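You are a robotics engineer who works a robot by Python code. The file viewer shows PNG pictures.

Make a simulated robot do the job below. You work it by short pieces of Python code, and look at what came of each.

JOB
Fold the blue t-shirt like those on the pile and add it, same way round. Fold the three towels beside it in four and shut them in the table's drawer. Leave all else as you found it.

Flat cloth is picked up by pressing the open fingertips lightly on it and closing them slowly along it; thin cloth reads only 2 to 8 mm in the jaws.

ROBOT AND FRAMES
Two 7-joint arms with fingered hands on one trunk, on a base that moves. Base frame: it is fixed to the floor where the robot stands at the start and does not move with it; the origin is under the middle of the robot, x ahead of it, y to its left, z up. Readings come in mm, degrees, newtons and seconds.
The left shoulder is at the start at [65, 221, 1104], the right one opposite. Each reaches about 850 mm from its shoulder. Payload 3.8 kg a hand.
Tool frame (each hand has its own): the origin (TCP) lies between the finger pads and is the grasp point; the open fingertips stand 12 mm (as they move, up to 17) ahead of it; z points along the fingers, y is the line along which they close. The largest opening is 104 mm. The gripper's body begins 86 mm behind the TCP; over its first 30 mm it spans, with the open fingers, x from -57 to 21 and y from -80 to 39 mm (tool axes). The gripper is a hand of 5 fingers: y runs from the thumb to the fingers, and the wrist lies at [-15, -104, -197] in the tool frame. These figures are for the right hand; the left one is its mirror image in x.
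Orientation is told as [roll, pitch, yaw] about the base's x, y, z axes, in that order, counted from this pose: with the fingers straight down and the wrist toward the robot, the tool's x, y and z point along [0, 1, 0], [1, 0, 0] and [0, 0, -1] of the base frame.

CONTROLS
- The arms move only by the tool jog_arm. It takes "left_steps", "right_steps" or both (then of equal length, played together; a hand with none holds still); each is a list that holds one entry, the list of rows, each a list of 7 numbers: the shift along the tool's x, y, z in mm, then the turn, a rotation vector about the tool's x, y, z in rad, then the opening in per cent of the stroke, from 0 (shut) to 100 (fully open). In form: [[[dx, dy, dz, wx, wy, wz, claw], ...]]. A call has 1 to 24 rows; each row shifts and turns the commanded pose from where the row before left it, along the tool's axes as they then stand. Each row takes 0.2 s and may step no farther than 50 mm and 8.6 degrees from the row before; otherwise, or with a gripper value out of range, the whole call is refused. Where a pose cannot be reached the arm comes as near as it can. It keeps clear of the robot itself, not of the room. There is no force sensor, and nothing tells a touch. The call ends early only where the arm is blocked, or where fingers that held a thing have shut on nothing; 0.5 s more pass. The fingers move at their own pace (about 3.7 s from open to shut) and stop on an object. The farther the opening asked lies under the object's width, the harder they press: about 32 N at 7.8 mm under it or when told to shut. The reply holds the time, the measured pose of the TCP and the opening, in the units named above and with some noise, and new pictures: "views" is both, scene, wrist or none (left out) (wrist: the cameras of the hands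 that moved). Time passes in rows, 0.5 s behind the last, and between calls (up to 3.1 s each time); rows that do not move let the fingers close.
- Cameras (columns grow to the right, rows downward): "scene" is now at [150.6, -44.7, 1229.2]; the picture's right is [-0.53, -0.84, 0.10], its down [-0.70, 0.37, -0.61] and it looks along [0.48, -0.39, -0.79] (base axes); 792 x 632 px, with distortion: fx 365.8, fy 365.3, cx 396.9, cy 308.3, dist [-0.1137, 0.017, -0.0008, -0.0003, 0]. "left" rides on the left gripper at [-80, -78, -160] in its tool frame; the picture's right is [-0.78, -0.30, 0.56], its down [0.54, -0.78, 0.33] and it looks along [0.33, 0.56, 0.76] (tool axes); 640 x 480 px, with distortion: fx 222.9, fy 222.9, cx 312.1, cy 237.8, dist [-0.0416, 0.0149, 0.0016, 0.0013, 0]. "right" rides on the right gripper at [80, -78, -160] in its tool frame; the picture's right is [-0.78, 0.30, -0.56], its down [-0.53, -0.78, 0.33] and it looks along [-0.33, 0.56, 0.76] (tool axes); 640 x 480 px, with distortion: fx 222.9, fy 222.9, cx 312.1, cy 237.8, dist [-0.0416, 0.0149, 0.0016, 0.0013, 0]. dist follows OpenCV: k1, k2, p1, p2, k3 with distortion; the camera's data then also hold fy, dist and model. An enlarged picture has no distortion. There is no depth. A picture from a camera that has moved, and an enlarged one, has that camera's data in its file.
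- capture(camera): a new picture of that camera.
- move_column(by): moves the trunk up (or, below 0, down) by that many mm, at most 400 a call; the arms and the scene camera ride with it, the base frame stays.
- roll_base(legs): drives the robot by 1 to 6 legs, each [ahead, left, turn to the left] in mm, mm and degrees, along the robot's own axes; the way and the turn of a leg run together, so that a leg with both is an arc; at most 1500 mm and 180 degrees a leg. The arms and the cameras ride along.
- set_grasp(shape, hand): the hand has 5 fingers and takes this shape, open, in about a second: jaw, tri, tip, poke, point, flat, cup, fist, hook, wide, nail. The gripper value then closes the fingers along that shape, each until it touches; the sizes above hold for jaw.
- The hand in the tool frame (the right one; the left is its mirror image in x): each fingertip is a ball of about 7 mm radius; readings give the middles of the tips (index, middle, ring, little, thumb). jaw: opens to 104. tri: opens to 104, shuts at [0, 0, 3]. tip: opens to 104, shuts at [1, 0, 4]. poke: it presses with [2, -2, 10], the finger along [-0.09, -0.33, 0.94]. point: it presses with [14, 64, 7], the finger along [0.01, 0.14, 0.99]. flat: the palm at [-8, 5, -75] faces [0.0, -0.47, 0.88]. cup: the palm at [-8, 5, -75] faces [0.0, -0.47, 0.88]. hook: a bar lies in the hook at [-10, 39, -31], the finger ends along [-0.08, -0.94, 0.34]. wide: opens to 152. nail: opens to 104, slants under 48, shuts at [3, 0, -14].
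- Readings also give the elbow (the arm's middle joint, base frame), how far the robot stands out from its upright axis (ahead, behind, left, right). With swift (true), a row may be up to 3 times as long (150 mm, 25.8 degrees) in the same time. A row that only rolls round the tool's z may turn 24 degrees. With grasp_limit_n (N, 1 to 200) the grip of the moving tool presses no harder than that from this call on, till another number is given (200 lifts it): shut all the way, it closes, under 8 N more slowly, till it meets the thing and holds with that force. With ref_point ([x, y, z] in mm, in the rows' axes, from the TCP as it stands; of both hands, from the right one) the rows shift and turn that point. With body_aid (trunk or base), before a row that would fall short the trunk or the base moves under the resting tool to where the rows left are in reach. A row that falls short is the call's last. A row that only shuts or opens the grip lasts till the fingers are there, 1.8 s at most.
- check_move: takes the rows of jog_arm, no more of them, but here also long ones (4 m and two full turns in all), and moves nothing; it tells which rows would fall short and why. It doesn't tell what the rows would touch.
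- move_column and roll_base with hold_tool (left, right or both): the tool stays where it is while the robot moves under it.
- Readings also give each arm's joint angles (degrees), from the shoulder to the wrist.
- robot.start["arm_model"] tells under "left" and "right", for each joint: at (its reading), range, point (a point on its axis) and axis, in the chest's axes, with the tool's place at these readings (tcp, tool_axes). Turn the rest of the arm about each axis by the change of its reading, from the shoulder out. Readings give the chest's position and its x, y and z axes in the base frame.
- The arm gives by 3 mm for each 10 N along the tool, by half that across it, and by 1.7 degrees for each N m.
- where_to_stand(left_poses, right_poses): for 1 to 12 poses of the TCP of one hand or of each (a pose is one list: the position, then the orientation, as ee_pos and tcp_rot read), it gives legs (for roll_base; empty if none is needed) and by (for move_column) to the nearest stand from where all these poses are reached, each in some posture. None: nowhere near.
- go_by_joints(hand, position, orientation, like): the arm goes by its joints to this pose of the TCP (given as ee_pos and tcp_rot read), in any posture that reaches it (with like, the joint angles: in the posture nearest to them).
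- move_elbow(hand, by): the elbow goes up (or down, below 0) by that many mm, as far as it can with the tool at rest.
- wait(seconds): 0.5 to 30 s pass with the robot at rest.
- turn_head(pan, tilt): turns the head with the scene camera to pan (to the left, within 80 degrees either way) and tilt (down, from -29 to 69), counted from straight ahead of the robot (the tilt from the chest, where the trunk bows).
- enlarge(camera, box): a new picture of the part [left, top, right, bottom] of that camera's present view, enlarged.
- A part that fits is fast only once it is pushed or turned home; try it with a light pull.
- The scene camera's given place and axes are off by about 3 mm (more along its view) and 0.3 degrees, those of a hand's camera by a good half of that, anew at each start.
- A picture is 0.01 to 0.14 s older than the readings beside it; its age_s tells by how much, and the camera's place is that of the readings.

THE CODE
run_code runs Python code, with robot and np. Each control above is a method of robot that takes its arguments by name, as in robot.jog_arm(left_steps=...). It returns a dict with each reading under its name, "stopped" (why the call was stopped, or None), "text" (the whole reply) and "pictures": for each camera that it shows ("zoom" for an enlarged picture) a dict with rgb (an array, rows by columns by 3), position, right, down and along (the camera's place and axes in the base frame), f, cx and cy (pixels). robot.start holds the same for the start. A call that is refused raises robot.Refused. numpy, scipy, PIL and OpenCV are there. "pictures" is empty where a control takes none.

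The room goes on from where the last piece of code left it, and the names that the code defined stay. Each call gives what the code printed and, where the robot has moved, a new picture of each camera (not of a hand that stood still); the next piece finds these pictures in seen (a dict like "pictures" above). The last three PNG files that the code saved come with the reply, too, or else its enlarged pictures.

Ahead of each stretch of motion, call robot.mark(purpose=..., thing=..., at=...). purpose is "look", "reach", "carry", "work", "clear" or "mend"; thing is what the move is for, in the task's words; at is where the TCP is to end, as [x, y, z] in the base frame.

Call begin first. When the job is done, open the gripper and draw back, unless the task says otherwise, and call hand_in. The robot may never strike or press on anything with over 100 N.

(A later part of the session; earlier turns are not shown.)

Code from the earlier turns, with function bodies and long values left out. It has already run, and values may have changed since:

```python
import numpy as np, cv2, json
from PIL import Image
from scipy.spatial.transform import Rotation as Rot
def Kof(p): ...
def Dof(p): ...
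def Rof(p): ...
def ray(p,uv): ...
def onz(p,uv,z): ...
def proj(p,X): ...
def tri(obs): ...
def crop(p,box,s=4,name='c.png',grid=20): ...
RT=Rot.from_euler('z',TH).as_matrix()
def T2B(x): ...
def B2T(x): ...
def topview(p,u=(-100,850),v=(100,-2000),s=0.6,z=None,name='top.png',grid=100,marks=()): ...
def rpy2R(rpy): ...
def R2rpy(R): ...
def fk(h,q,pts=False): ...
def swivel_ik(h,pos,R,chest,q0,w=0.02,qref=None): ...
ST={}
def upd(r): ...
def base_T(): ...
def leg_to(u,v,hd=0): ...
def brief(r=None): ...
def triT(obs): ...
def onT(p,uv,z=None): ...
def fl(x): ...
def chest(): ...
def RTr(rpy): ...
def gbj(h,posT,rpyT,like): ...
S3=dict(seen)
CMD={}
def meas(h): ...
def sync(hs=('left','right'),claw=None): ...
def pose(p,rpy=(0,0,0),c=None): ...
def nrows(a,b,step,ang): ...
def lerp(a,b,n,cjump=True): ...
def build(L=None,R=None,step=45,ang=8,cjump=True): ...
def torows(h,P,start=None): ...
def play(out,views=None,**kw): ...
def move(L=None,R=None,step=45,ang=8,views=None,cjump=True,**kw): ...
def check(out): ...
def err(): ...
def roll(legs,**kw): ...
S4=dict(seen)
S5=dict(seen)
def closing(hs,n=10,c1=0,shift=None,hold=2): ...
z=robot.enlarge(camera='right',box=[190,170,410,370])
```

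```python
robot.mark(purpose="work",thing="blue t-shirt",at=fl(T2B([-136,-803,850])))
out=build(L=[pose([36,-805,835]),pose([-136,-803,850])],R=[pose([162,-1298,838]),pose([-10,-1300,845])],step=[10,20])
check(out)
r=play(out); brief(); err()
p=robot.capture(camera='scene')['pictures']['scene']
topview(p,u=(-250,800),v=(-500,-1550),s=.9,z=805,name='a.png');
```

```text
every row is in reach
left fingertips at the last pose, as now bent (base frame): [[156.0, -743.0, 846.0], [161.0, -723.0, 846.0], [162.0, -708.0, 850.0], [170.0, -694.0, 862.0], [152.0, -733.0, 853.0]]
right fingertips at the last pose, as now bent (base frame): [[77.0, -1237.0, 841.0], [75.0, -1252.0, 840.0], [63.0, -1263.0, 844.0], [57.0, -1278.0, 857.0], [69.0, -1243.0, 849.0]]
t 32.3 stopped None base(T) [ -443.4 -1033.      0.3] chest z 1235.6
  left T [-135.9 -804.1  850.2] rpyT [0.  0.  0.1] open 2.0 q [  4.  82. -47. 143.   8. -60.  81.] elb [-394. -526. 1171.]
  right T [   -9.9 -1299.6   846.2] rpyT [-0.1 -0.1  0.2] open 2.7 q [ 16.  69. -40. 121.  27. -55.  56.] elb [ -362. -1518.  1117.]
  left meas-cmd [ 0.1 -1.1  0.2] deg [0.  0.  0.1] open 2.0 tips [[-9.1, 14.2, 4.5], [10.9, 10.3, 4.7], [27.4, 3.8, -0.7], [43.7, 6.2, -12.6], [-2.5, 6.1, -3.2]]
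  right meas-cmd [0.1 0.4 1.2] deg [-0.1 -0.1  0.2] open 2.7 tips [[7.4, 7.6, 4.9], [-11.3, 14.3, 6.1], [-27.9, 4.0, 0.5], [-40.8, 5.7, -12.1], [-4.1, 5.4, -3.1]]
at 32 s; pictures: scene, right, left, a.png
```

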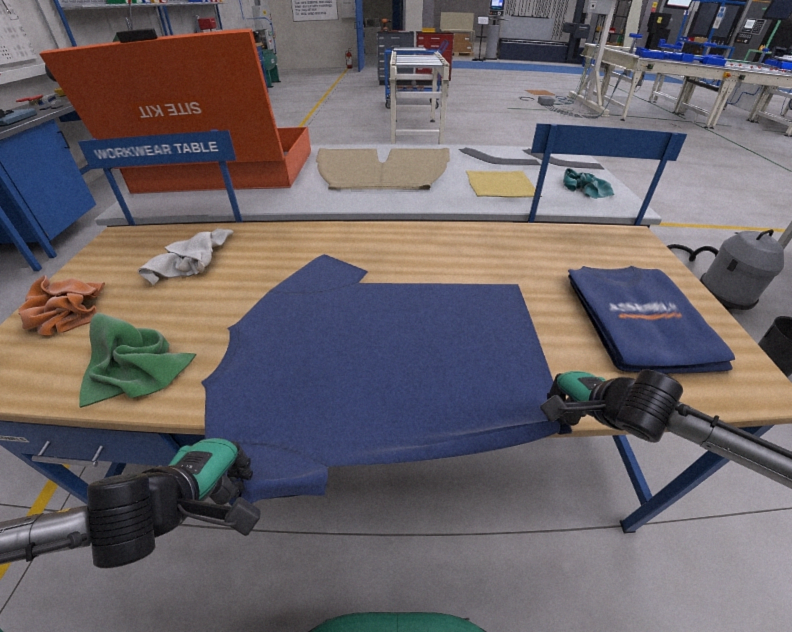

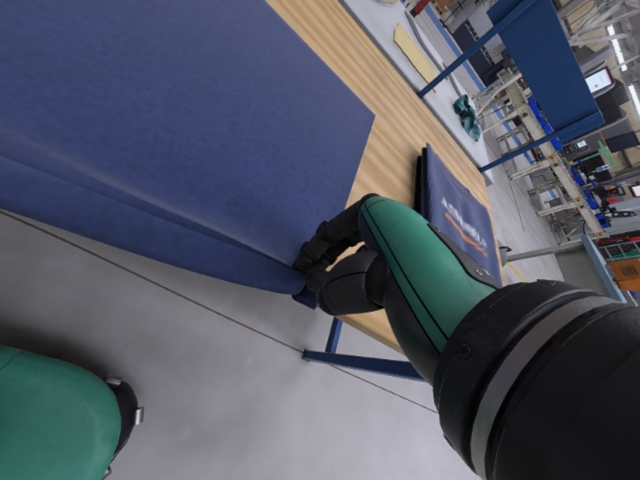

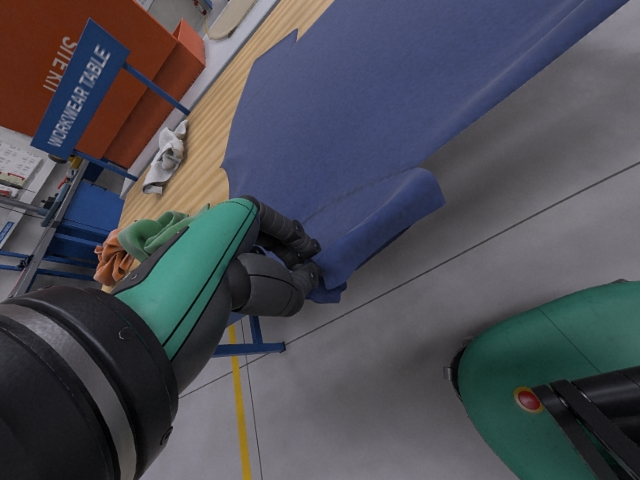

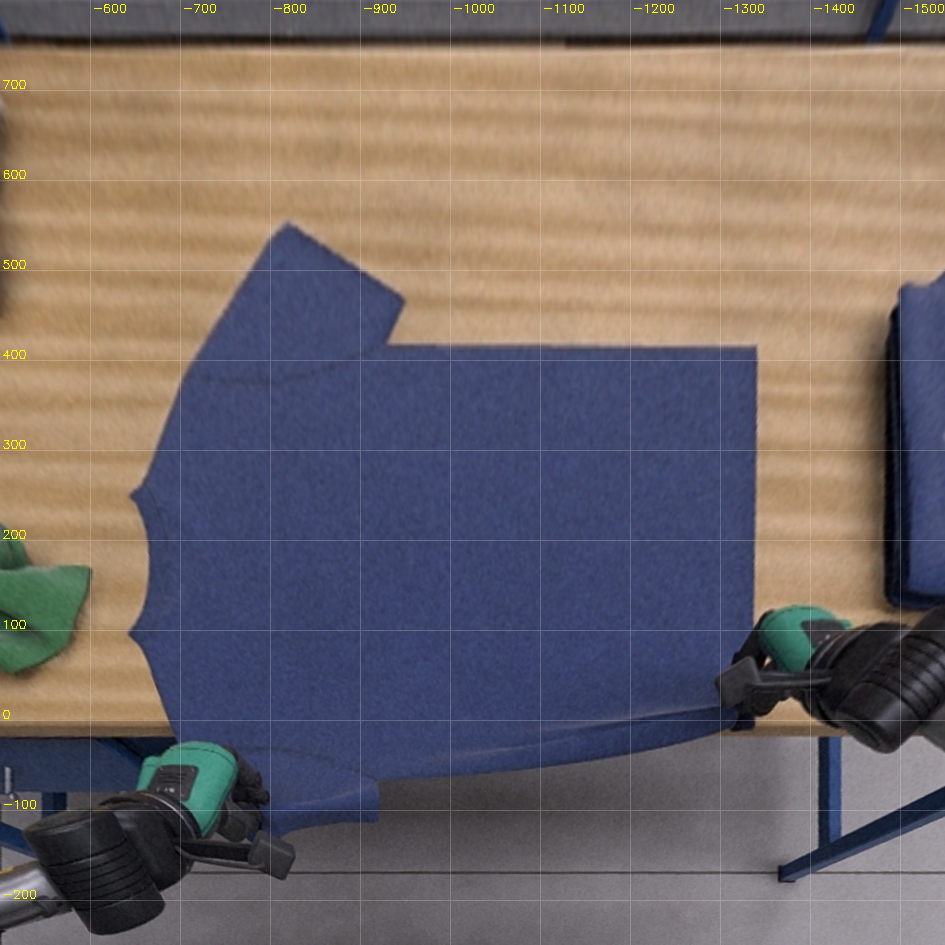

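```python
def chest_at(u=None,v=None,hd=None):
    c,Rc=chest(); bu,bv,bh=base_T()
    cT=B2T(c); RcT=RT.T@Rc
    u=bu if u is None else u; v=bv if v is None else v; hd=bh if hd is None else hd
    Rz=Rot.from_euler('z',hd-bh,degrees=True).as_matrix()
    return Rz@(cT-[bu,bv,0])+[u,v,0],Rz@RcT
def ikT(h,ps,ch=None,q0=None,w=0.02):
    ch=chest_at() if ch is None else ch; q=np.array(ST[h+'_joint angles'] if q0 is None else q0,float)
    for P in ps:
        q,e1,e2,el=swivel_ik(h,P[0],P[1],ch,q,w)
        print(h,P[0].round(),R2rpy(P[1]).round(),'q',q.round(),'err',round(e1),round(e2),'elb',el.round())
    return q
LA=[pose([-110,-802,900],[0,8,0]),pose([-60,-804,945],[0,16,0]),pose([0,-806,968],[0,24,0]),pose([55,-809,970],[0,30,0]),pose([115,-812,945],[0,38,0]),pose([165,-815,900],[0,47,0]),pose([200,-817,838],[0,55,0])]
RA=[pose([-5,-1301,860],[0,8,0]),pose([8,-1303,872],[0,16,0]),pose([25,-1305,880],[0,24,0]),pose([42,-1307,880],[0,30,0]),pose([58,-1309,872],[0,38,0]),pose([72,-1311,858],[0,47,0]),pose([82,-1312,840],[0,55,0])]
print([round(np.linalg.norm(a[0]-b[0])) for a,b in zip(LA,RA)], np.linalg.norm(CMD['left'][0]-CMD['right'][0]))
for h,A in (('left',LA),('right',RA)):
    q=ikT(h,A[:4]); ikT(h,A[3:],chest_at(u=-255),q)
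```

```text
[511, 509, 507, 506, 506, 506, 509] 512.747501212829
left [-110. -802.  900.] [0. 8. 0.] q [ 16.  80. -40. 142.  36. -68.  65.] err 0 0 elb [-379. -527. 1172.]
left [ -60. -804.  945.] [ 0. 16.  0.] q [ 32.  67. -38. 130.  54. -85.  51.] err 0 0 elb [-331. -551. 1128.]
left [   0. -806.  968.] [ 0. 24.  0.] q [ 47.  52. -41. 111.  58. -97.  42.] err 0 0 elb [-265. -593. 1107.]
left [  55. -809.  970.] [ 0. 30.  0.] q [  57.   41.  -45.   90.   58. -101.   33.] err 0 0 elb [-214. -636. 1110.]
left [  55. -809.  970.] [ 0. 30.  0.] q [ 40.  72. -43. 135.  71. -93.  55.] err 0 0 elb [-144. -540. 1159.]
left [ 115. -812.  945.] [ 0. 38.  0.] q [  48.   57.  -49.  115.   70. -101.   47.] err 0 0 elb [ -89. -579. 1119.]
left [ 165. -815.  900.] [ 0. 47.  0.] q [  53.   44.  -54.   90.   68. -103.   37.] err 0 0 elb [ -42. -627. 1098.]
left [ 200. -817.  838.] [ 0. 55.  0.] q [  57.   30.  -59.   62.   65. -100.   25.] err 0 0 elb [  -4. -688. 1087.]
right [   -5. -1301.   860.] [0. 8. 0.] q [ 23.  65. -40. 117.  40. -64.  47.] err 0 0 elb [ -343. -1511.  1110.]
right [    8. -1303.   872.] [ 0. 16.  0.] q [ 31.  60. -41. 110.  49. -74.  39.] err 0 0 elb [ -315. -1495.  1098.]
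right [   25. -1305.   880.] [ 0. 24.  0.] q [ 39.  53. -42.  99.  54. -84.  32.] err 0 0 elb [ -281. -1474.  1090.]
right [   42. -1307.   880.] [ 0. 30.  0.] q [ 45.  47. -44.  88.  56. -89.  27.] err 0 0 elb [ -252. -1451.  1088.]
right [   42. -1307.   880.] [ 0. 30.  0.] q [ 30.  83. -51. 131.  63. -72.  50.] err 0 0 elb [ -181. -1541.  1189.]
right [   58. -1309.   872.] [ 0. 38.  0.] q [ 34.  74. -52. 121.  68. -82.  44.] err 0 0 elb [ -154. -1527.  1153.]
right [   72. -1311.   858.] [ 0. 47.  0.] q [ 39.  64. -54. 109.  71. -91.  38.] err 0 0 elb [ -125. -1507.  1123.]
right [   82. -1312.   840.] [ 0. 55.  0.] q [ 42.  57. -56.  96.  73. -96.  33.] err 0 0 elb [  -99. -1484.  1101.]
at 32 s; pictures: none, as the robot has not moved
```

```python
robot.mark(purpose="work",thing="blue t-shirt",at=fl(T2B(LA[3][0])))
r=move(L=LA[:4],R=RA[:4],step=24,ang=5,views='scene'); brief()
Image.fromarray(r['pictures']['scene']['rgb']).save('a.png')
r=roll([leg_to(-255,-1040,0)],hold_tool='both'); brief(); print(ST['stands out'])
r=upd(robot.turn_head(pan=0,tilt=52))
```

```text
t 35.7 stopped None base(T) [ -443.5 -1033.1     0.3] chest z 1235.3
  left T [  55.3 -810.   969.5] rpyT [ 0.1 30.   0. ] open 1.7 q [  56.   40.  -44.   90.   57. -102.   33.] elb [-213. -638. 1108.]
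  right T [   42.2 -1306.4   880.2] rpyT [-0.  29.8  0.1] open 2.7 q [ 46.  47. -45.  89.  56. -89.  28.] elb [ -252. -1453.  1090.]
t 40.2 stopped None base(T) [ -257.3 -1038.1    -0.2] chest z 1234.5
  left T [  53.8 -809.7  969.6] rpyT [ 0.1 30.  -0.1] open 1.7 q [ 31.  71. -33. 136.  70. -95.  53.] elb [-151. -549. 1147.]
  right T [   40.6 -1306.6   881. ] rpyT [-0.2 30.1 -0.1] open 2.7 q [ 20.  79. -39. 132.  62. -77.  50.] elb [ -184. -1545.  1167.]
[390.0, 380.0, 570.0, 580.0]
at 41 s; pictures: scene, right, left, a.png
```

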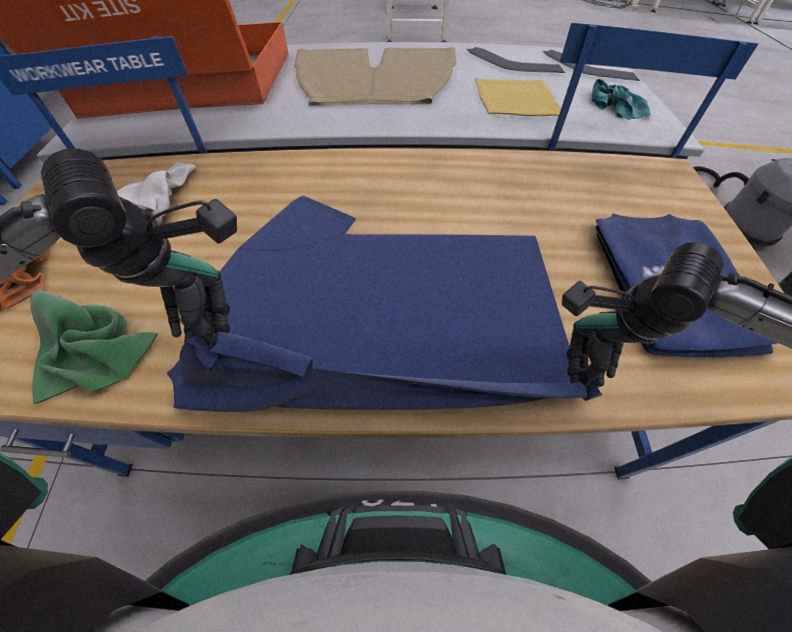

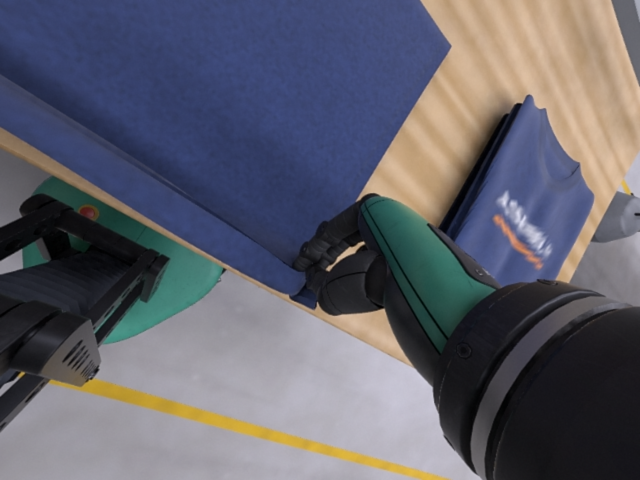

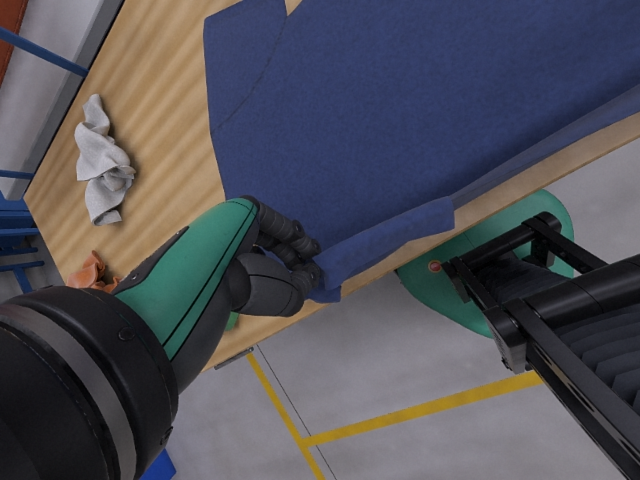

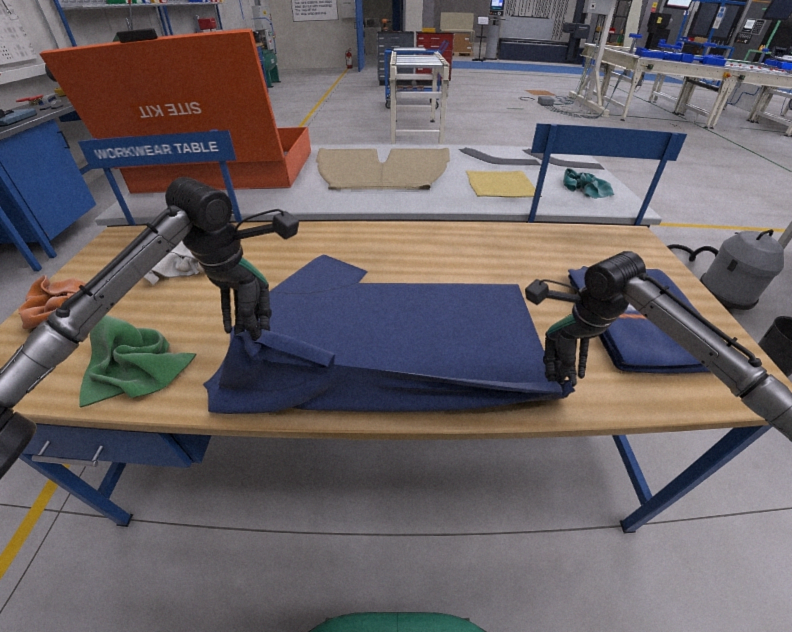

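```python
def top(u=(-60,600),v=(-500,-1550),s=1.1,z=805,name='a.png',**kw):
    p=robot.capture(camera='scene')['pictures']['scene']; topview(p,u=u,v=v,s=s,z=z,name=name,**kw); return p
def zoom(cam,box,name):
    z=robot.enlarge(camera=cam,box=box)['pictures']['zoom']; Image.fromarray(z['rgb']).save(name); return z
robot.mark(purpose="work",thing="blue t-shirt",at=fl(T2B(LA[6][0])))
r=move(L=LA[4:],R=RA[4:],step=20,ang=5); brief()
p=top()
```

```text
t 44.4 stopped None base(T) [ -257.4 -1038.2    -0.2] chest z 1234.4
  left T [ 199.3 -816.9  837.8] rpyT [ 0.  55.2  0. ] open 1.7 q [  54.   29.  -52.   62.   60. -103.   23.] elb [  -9. -699. 1075.]
  right T [   81.9 -1311.9   840.3] rpyT [ 0.1 54.7  0.1] open 2.7 q [  35.   52.  -46.   97.   67. -101.   33.] elb [ -107. -1479.  1076.]
at 44 s; pictures: scene, right, left, a.png
```

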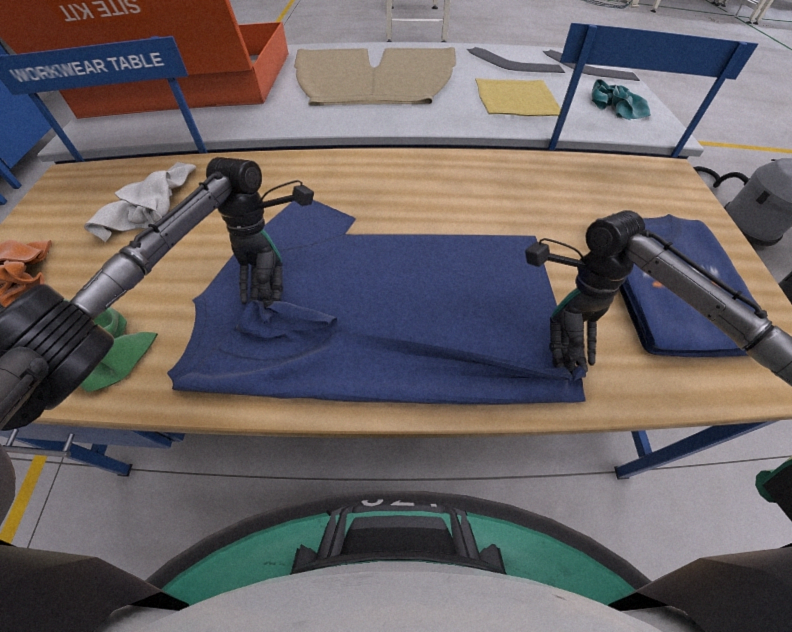

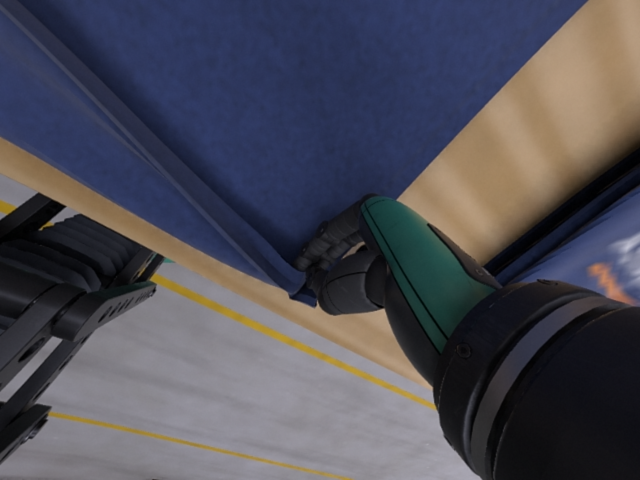

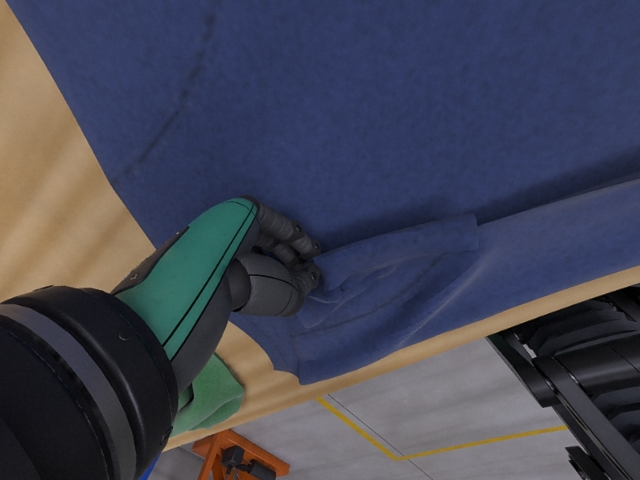

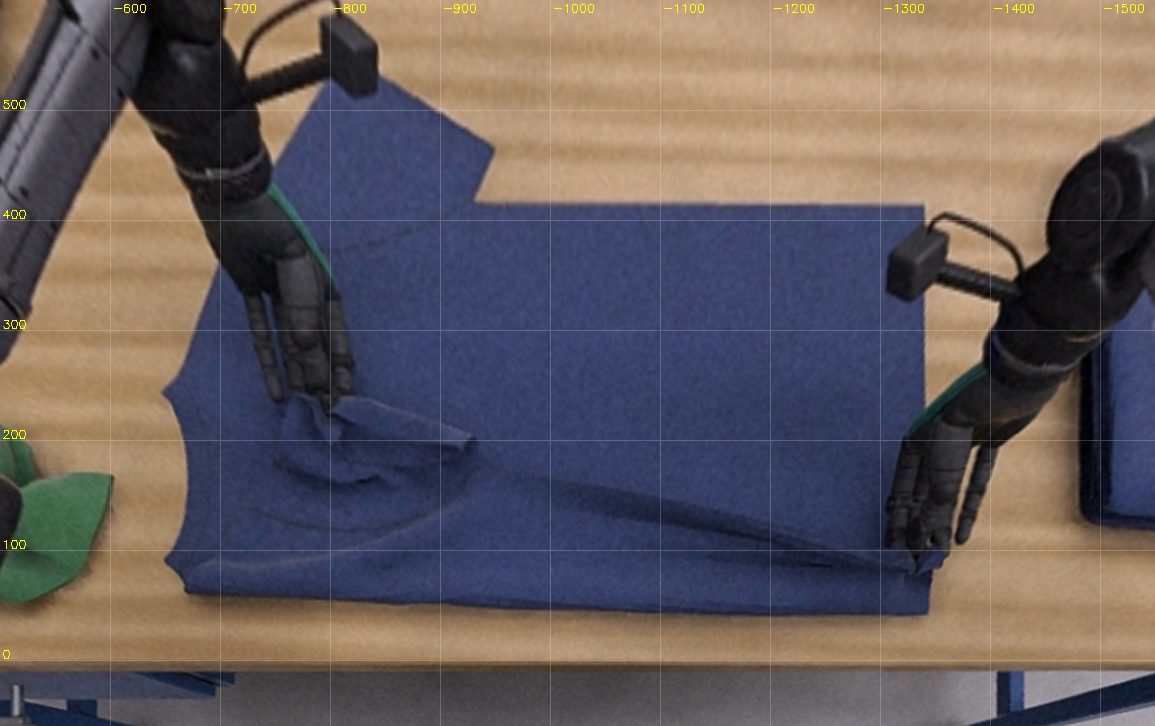

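```python
robot.mark(purpose="work",thing="blue t-shirt",at=fl(T2B([165,-815,840])))
r=move(L=[pose([170,-815,880],[0,52,0]),pose([140,-813,885],[0,50,0]),pose([165,-815,840],[0,55,0])],
       R=[pose([79,-1312,843],[0,55,0]),pose([76,-1312,843],[0,55,0]),pose([76,-1312,840],[0,55,0])],step=16,ang=5); brief()
p=top()
```

```text
t 47.8 stopped None base(T) [ -257.4 -1038.2    -0.2] chest z 1234.6
  left T [ 164.8 -815.3  840.3] rpyT [ 0.1 55.1 -0. ] open 1.7 q [  50.   36.  -54.   75.   65. -103.   29.] elb [ -32. -666. 1074.]
  right T [   75.7 -1312.    838.7] rpyT [ 0.1 55.1  0.1] open 2.7 q [  34.   53.  -46.   98.   68. -101.   33.] elb [ -111. -1482.  1077.]
at 48 s; pictures: scene, right, left, a.png
```

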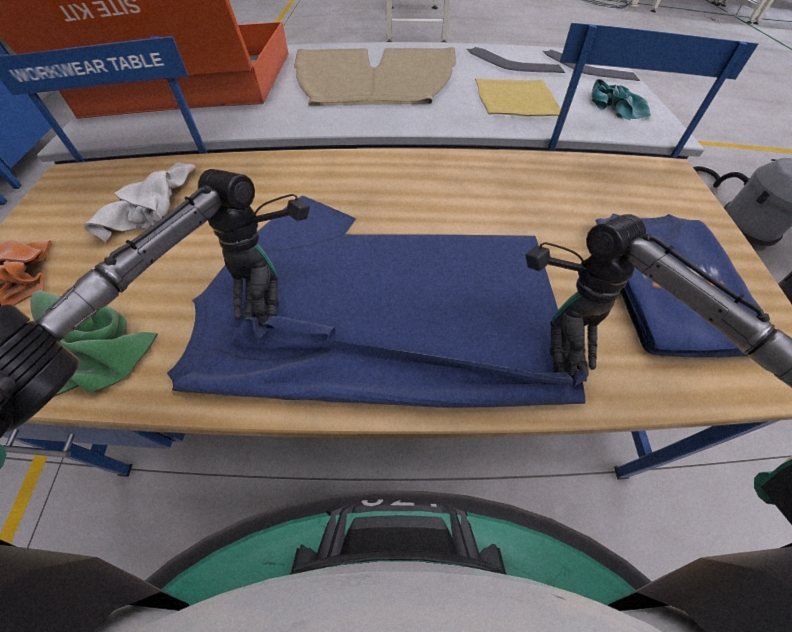

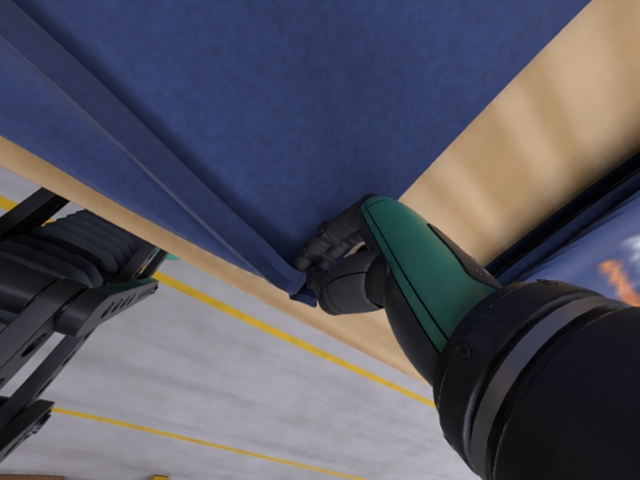

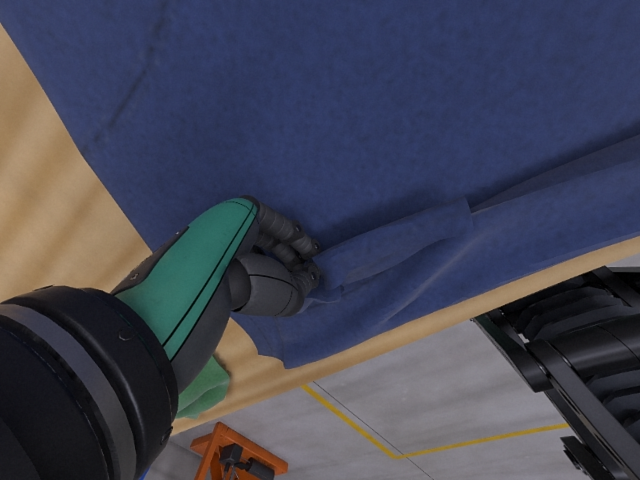

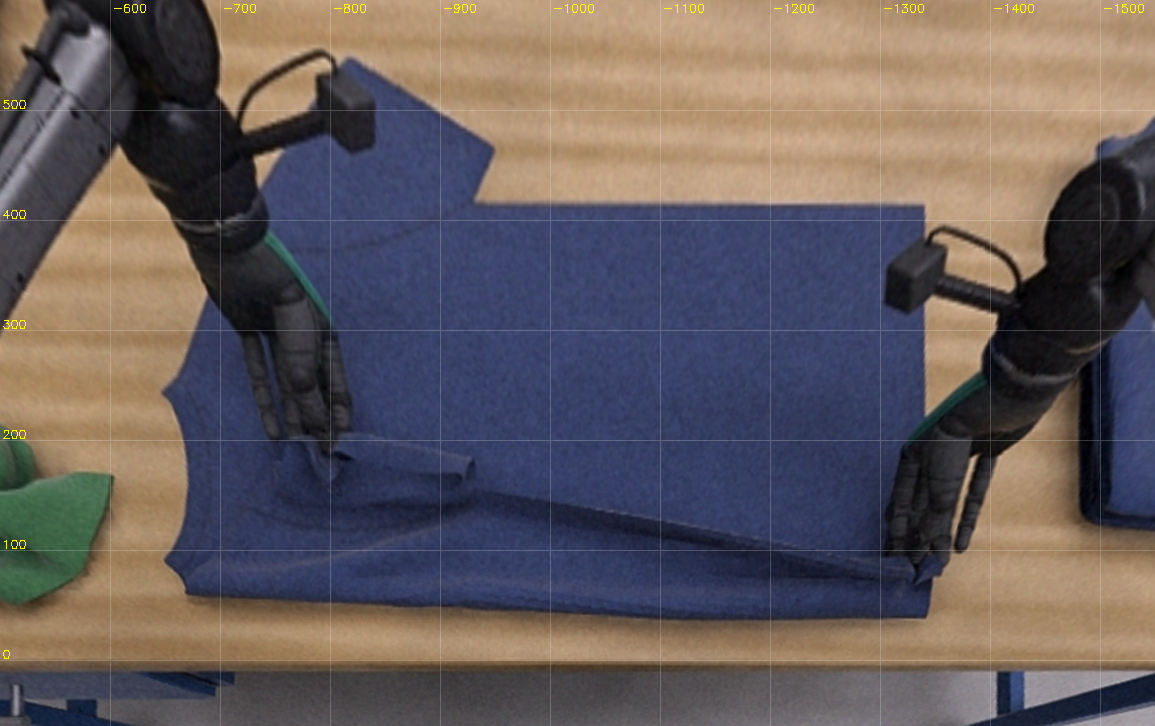

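```python
robot.mark(purpose="mend",thing="blue t-shirt",at=fl(T2B([165,-815,840])))
L=[pose([130,-814,905],[0,46,0]),pose([70,-811,960],[0,37,0]),pose([15,-808,982],[0,30,0]),pose([55,-809,960],[0,34,0]),pose([105,-812,915],[0,42,0]),pose([140,-814,875],[0,49,0]),pose([165,-815,838],[0,55,0])]
R=[pose([72,-1311,852],[0,52,0]),pose([62,-1308,868],[0,48,0]),pose([52,-1305,876],[0,45,0]),pose([58,-1307,872],[0,47,0]),pose([66,-1309,862],[0,50,0]),pose([73,-1311,850],[0,53,0]),pose([77,-1312,839],[0,55,0])]
print([round(np.linalg.norm(a[0]-b[0])) for a,b in zip(L,R)])
r=move(L=L,R=R,step=26,ang=6); brief()
p=top()
```

```text
[503, 506, 510, 506, 501, 502, 505]
t 52.5 stopped None base(T) [ -257.4 -1038.2    -0.2] chest z 1233.7
  left T [ 166.  -816.   838.2] rpyT [ 0.2 55.1  0. ] open 1.7 q [  50.   36.  -54.   74.   64. -103.   29.] elb [ -31. -668. 1071.]
  right T [   77.6 -1312.4   837.9] rpyT [ 0.1 55.  -0. ] open 2.7 q [  34.   53.  -46.   98.   67. -101.   33.] elb [ -110. -1481.  1075.]
at 53 s; pictures: scene, a.png
```

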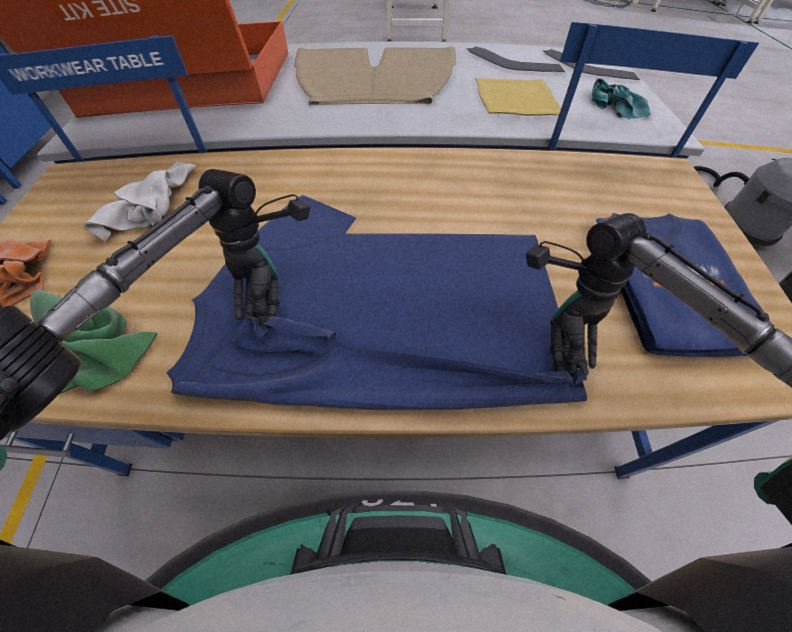

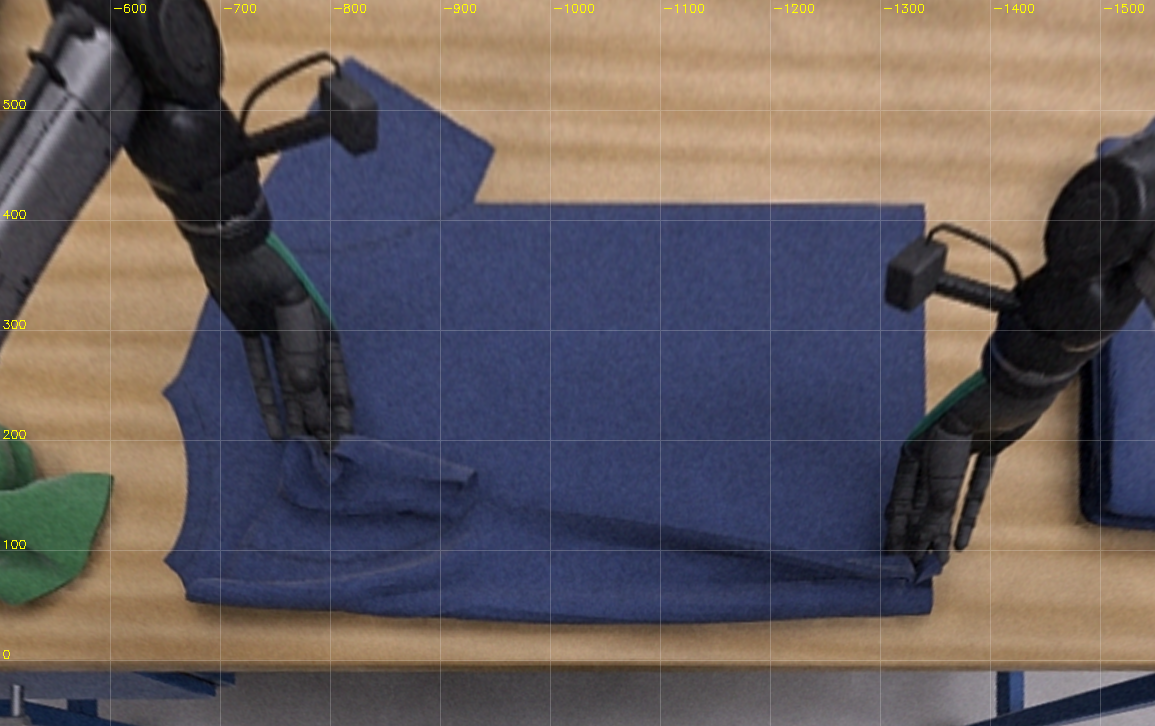

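```python
robot.mark(purpose="clear",thing="blue t-shirt",at=fl(T2B([270,-815,890])))
L=[pose([165,-815,846],[0,55,0],32),pose([230,-815,848],[0,50,0],36),pose([270,-815,895],[0,35,0],42)]
R=[pose([77,-1312,847],[0,55,0],32),pose([142,-1312,850],[0,50,0],36),pose([200,-1312,895],[0,35,0],42)]
r=move(L=L,R=R,step=[1.4,12,25],ang=6); brief()
p=top()
```

```text
t 56.2 stopped None base(T) [ -257.4 -1038.2    -0.2] chest z 1234.6
  left T [ 270.2 -815.3  895.7] rpyT [ 0.1 35.2  0. ] open 42.2 q [ 59.  34. -52.  72.  57. -94.  27.] elb [  -6. -675. 1103.]
  right T [  199.9 -1312.2   895. ] rpyT [ 0.1 35.2  0. ] open 42.2 q [ 45.  48. -43.  92.  59. -96.  29.] elb [  -70. -1464.  1089.]
at 56 s; pictures: scene, right, left, a.png
```

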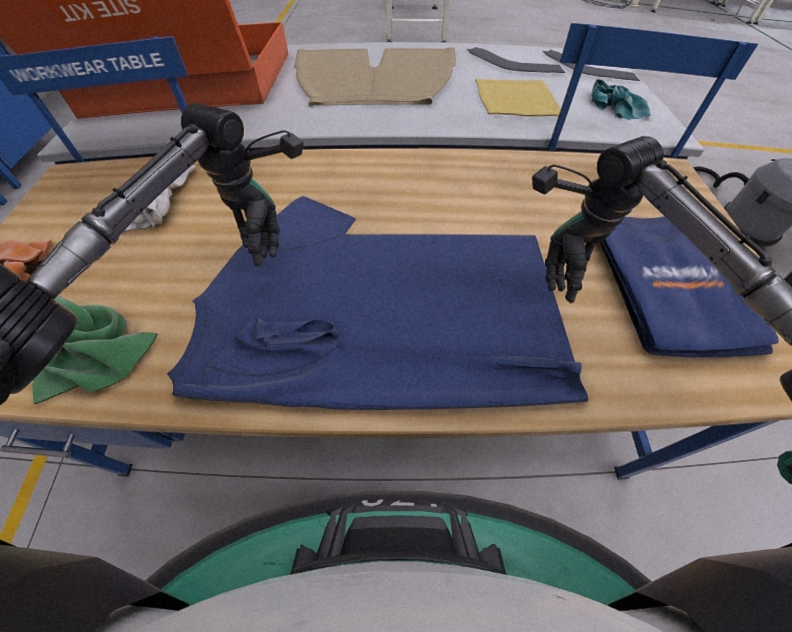

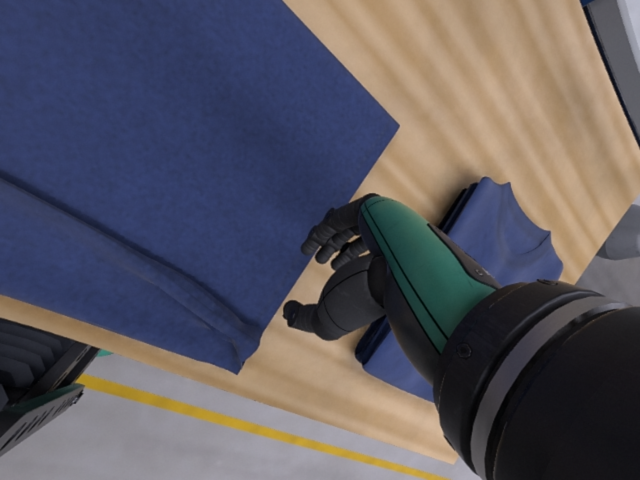

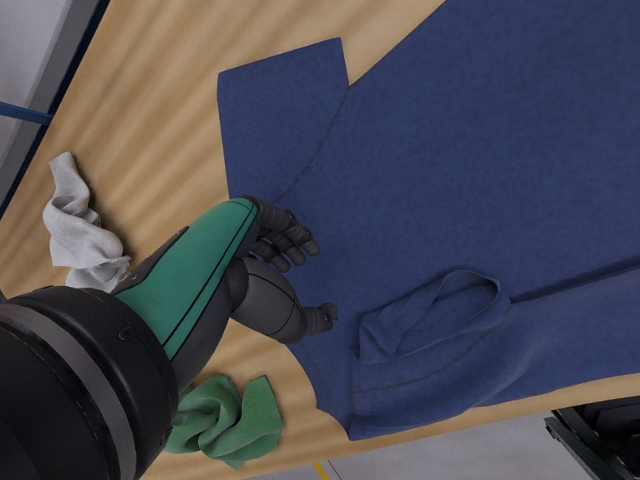

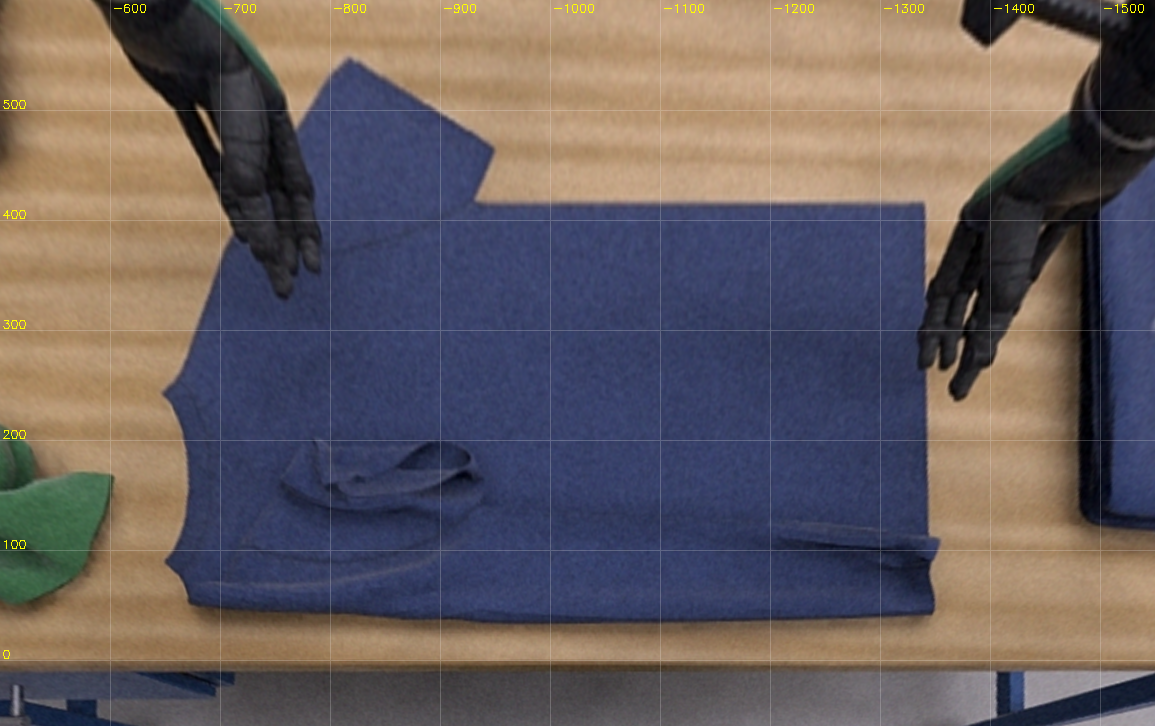

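```python
S6=dict(seen)
Za=zoom('scene',[215,285,355,395],'z1.png'); Zb=zoom('left',[330,230,550,400],'z2.png'); Zc=zoom('scene',[480,330,600,420],'z3.png')
```

```text
at 56 s; pictures: z1.png, z2.png, z3.png
```

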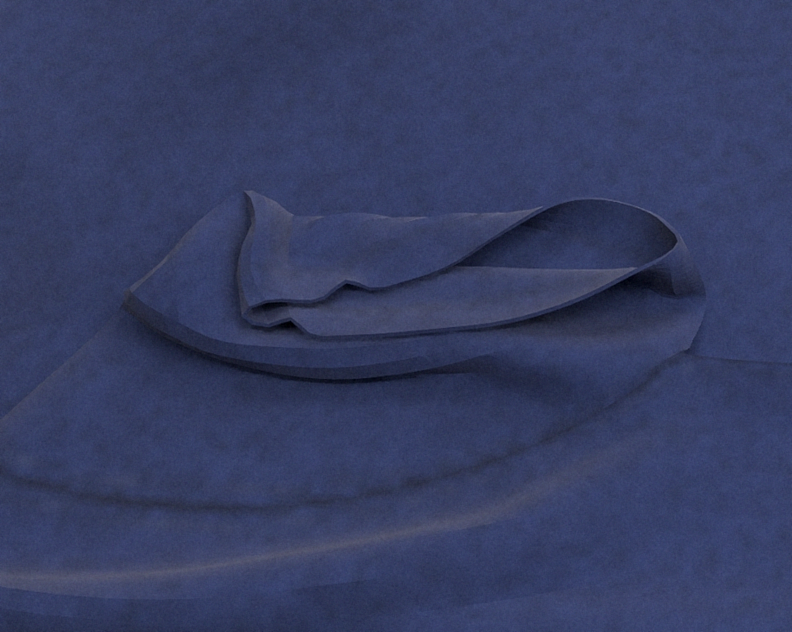

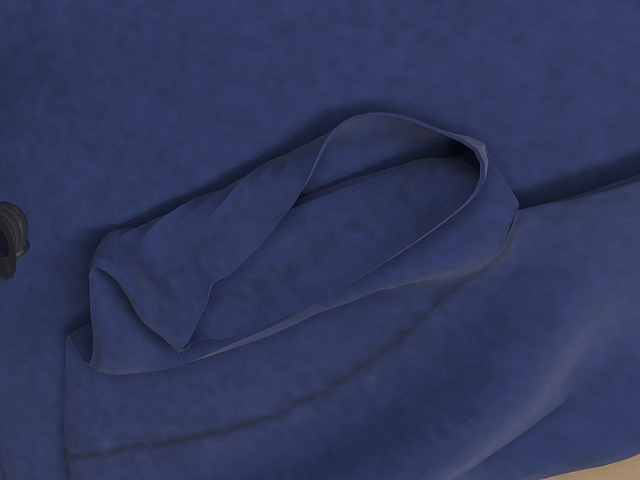

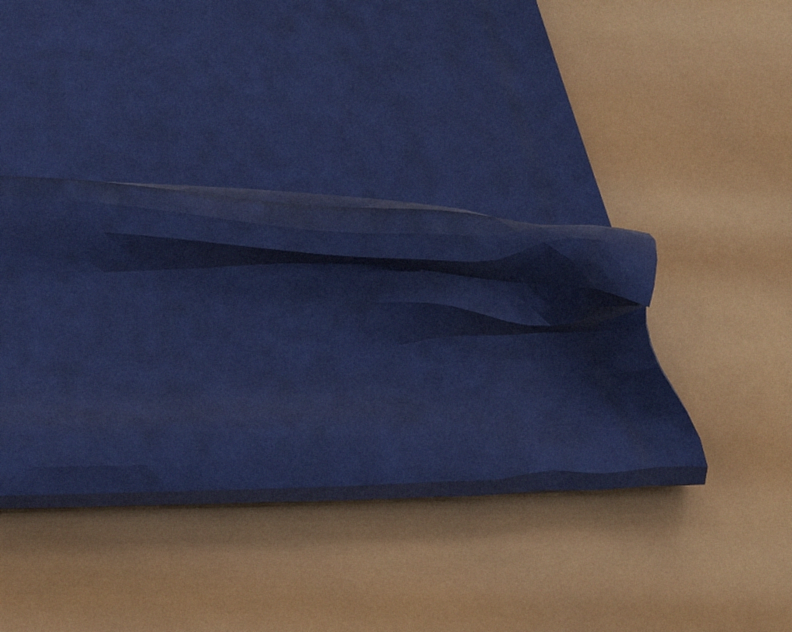

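```python
for n,a,b in (('tip',(250,305),(181,350)),('armpit',(693,350),(519,209)),('cuff low',(679,240),(484,146)),('Z corner',(127,297),(91,366)),('hook fold',(248,192),(92,266)),('notch',(350,285),(213,283))):
    print(n,triT([(Za,a),(Zb,b)]))
Zd=zoom('right',[130,250,310,390],'z3.png')
print(triT([(S6['scene'],(355,218)),(S6['left'],(341,38))]),triT([(S6['scene'],(346,234)),(S6['left'],(350,86))]),triT([(S6['scene'],(303,196)),(S6['left'],(218,73))]))
print(triT([(S6['scene'],(536,236)),(S6['right'],(399,126))]),triT([(S6['scene'],(587,401)),(S6['right'],(238,374))]))
for uv in ((218,73),(341,38),(350,86)): print(onT(S6['left'],uv,803))
for uv in ((303,196),(355,218),(346,234),(536,236)): print(onT(S6['scene'],uv,805))
print(onT(S6['right'],(399,126),807))
```

```text
tip (array([ 142.3, -809.5,  833.8]), array([0.9, 0.9]))
armpit (array([ 134.7, -941.1,  819. ]), array([0.2, 0.2]))
cuff low (array([ 167. , -938.2,  832.3]), array([2.6, 2.6]))
Z corner (array([ 147.5, -769.5,  829.4]), array([0.9, 0.9]))
hook fold (array([ 186.5, -796.8,  828.5]), array([0.1, 0.1]))
notch (array([ 155.8, -833.8,  822.5]), array([0.6, 0.6]))
(array([ 452.6, -951.8,  818.6]), array([1.6, 1.6])) (array([ 413.9, -934.3,  808. ]), array([1.5, 1.5])) (array([ 547.8, -820. ,  803.5]), array([1.1, 1.1]))
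(array([  429.7, -1348.3,   789.1]), array([2.7, 2.7])) (array([   38.5, -1342.5,   814. ]), array([0.9, 0.9]))
[ 548.7 -820.9  803. ]
[ 463.6 -956.6  803. ]
[ 417.  -936.4  803. ]
[ 545.4 -819.6  805. ]
[ 466.2 -948.5  805. ]
[ 415.8 -932.6  805. ]
[  412.4 -1342.1   805. ]
[  417.9 -1338.7   807. ]
at 56 s; pictures: z3.png
```

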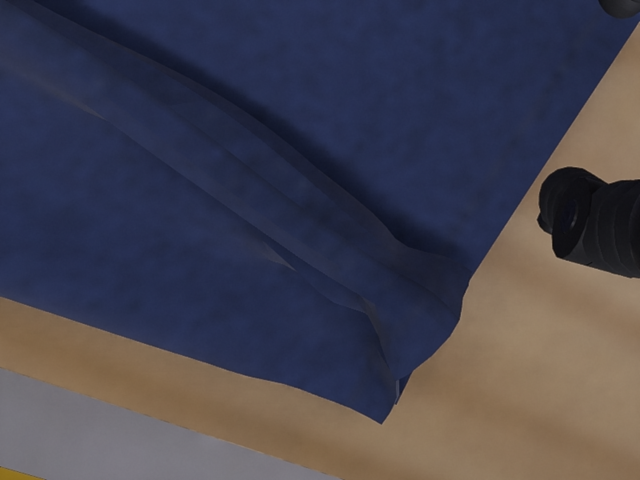

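```python
print(triT([(Zc,(650,305)),(Zd,(399,395))]),triT([(Zc,(655,245)),(Zd,(462,312))]))
def tipy(c): return 7.3+1.04*c*0.5
def pin_pose(thumb,c,dz,yaw=0):
    d=2*tipy(c); th=np.degrees(np.arcsin((dz+0.5)/d))
    R=Rot.from_euler('z',yaw,degrees=True).as_matrix()@rpy2R([0,-th,0])
    return (np.array(thumb,float)-R@[0,-tipy(c),3.3],R,c)
thL=[98,-840,811.5]; thR=[52,-1305,817]
for h,t in (('left',thL),('right',thR)): ikT(h,[pin_pose(t,12,6),pin_pose(t,100,6)])
```

```text
(array([   71.6, -1327.4,   845.7]), array([1.5, 1.5])) (array([   95. , -1339.4,   829.6]), array([1.3, 1.3]))
left [ 110. -840.  818.] [  0. -14.   0.] q [ 18.  69. -66. 131. -16. -60.  90.] err 0 0 elb [-182. -556. 1110.]
left [ 157. -840.  818.] [ 0. -3.  0.] q [ 29.  64. -63. 123.  11. -60.  73.] err 0 0 elb [-146. -570. 1100.]
right [   64. -1305.   823.] [  0. -14.   0.] q [ 13.  86. -68. 136. -26. -52. 105.] err 0 0 elb [ -210. -1551.  1188.]
right [  111. -1305.   824.] [ 0. -3.  0.] q [ 25.  80. -64. 130.   8. -49.  80.] err 0 0 elb [ -189. -1545.  1167.]
at 56 s; pictures: none, as the robot has not moved
```

```python
thR=[50,-1295,817]
def up(P,dz,du=0,dv=0,c=None): return (P[0]+[du,dv,dz],P[1],P[2] if c is None else c)
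robot.mark(purpose="mend",thing="blue t-shirt",at=fl(T2B(pin_pose(thL,12,6)[0])))
a=pin_pose(thL,12,6); b=pin_pose(thR,12,6)
r=move(L=[up(a,55,-3),a],R=[up(b,55,-5),b],step=[35,12]); err()
cs=np.linspace(12,100,18)[1:]
r=play({'left':[pin_pose(thL,c,6) for c in cs],'right':[pin_pose(thR,c,6) for c in cs]}); err()
p=top()
```

```text
left meas-cmd [-2.8 -0.9 55.7] deg [-0.1 -0.1 -0.1] open 13.3 tips [[-5.2, 13.4, 3.9], [11.3, 12.5, 3.6], [28.2, 14.2, 0.9], [42.5, 15.6, -12.3], [0.7, -13.9, 2.2]]
  right meas-cmd [16.2 -3.4 56. ] deg [0.1 7.1 0. ] open 12.2 tips [[5.5, 13.3, 4.0], [-10.4, 13.2, 4.5], [-27.4, 13.8, -0.5], [-41.9, 15.6, -11.5], [0.4, -14.3, 3.3]]
  left meas-cmd [-2.3 -1.  55.1] deg [-0.2 -0.1 -0. ] open 97.9 tips [[-6.5, 55.0, 4.4], [11.1, 59.5, 4.1], [28.0, 60.0, 1.0], [43.2, 56.6, -18.6], [-0.3, -59.2, 2.3]]
  right meas-cmd [15.4 -3.7 49.8] deg [ 0.1  6.7 -0.1] open 97.9 tips [[6.3, 56.8, 2.6], [-11.7, 58.8, 4.0], [-28.4, 58.1, 1.1], [-41.8, 52.1, -17.4], [-0.2, -59.3, 2.2]]
at 62 s; pictures: scene, right, left, a.png
```

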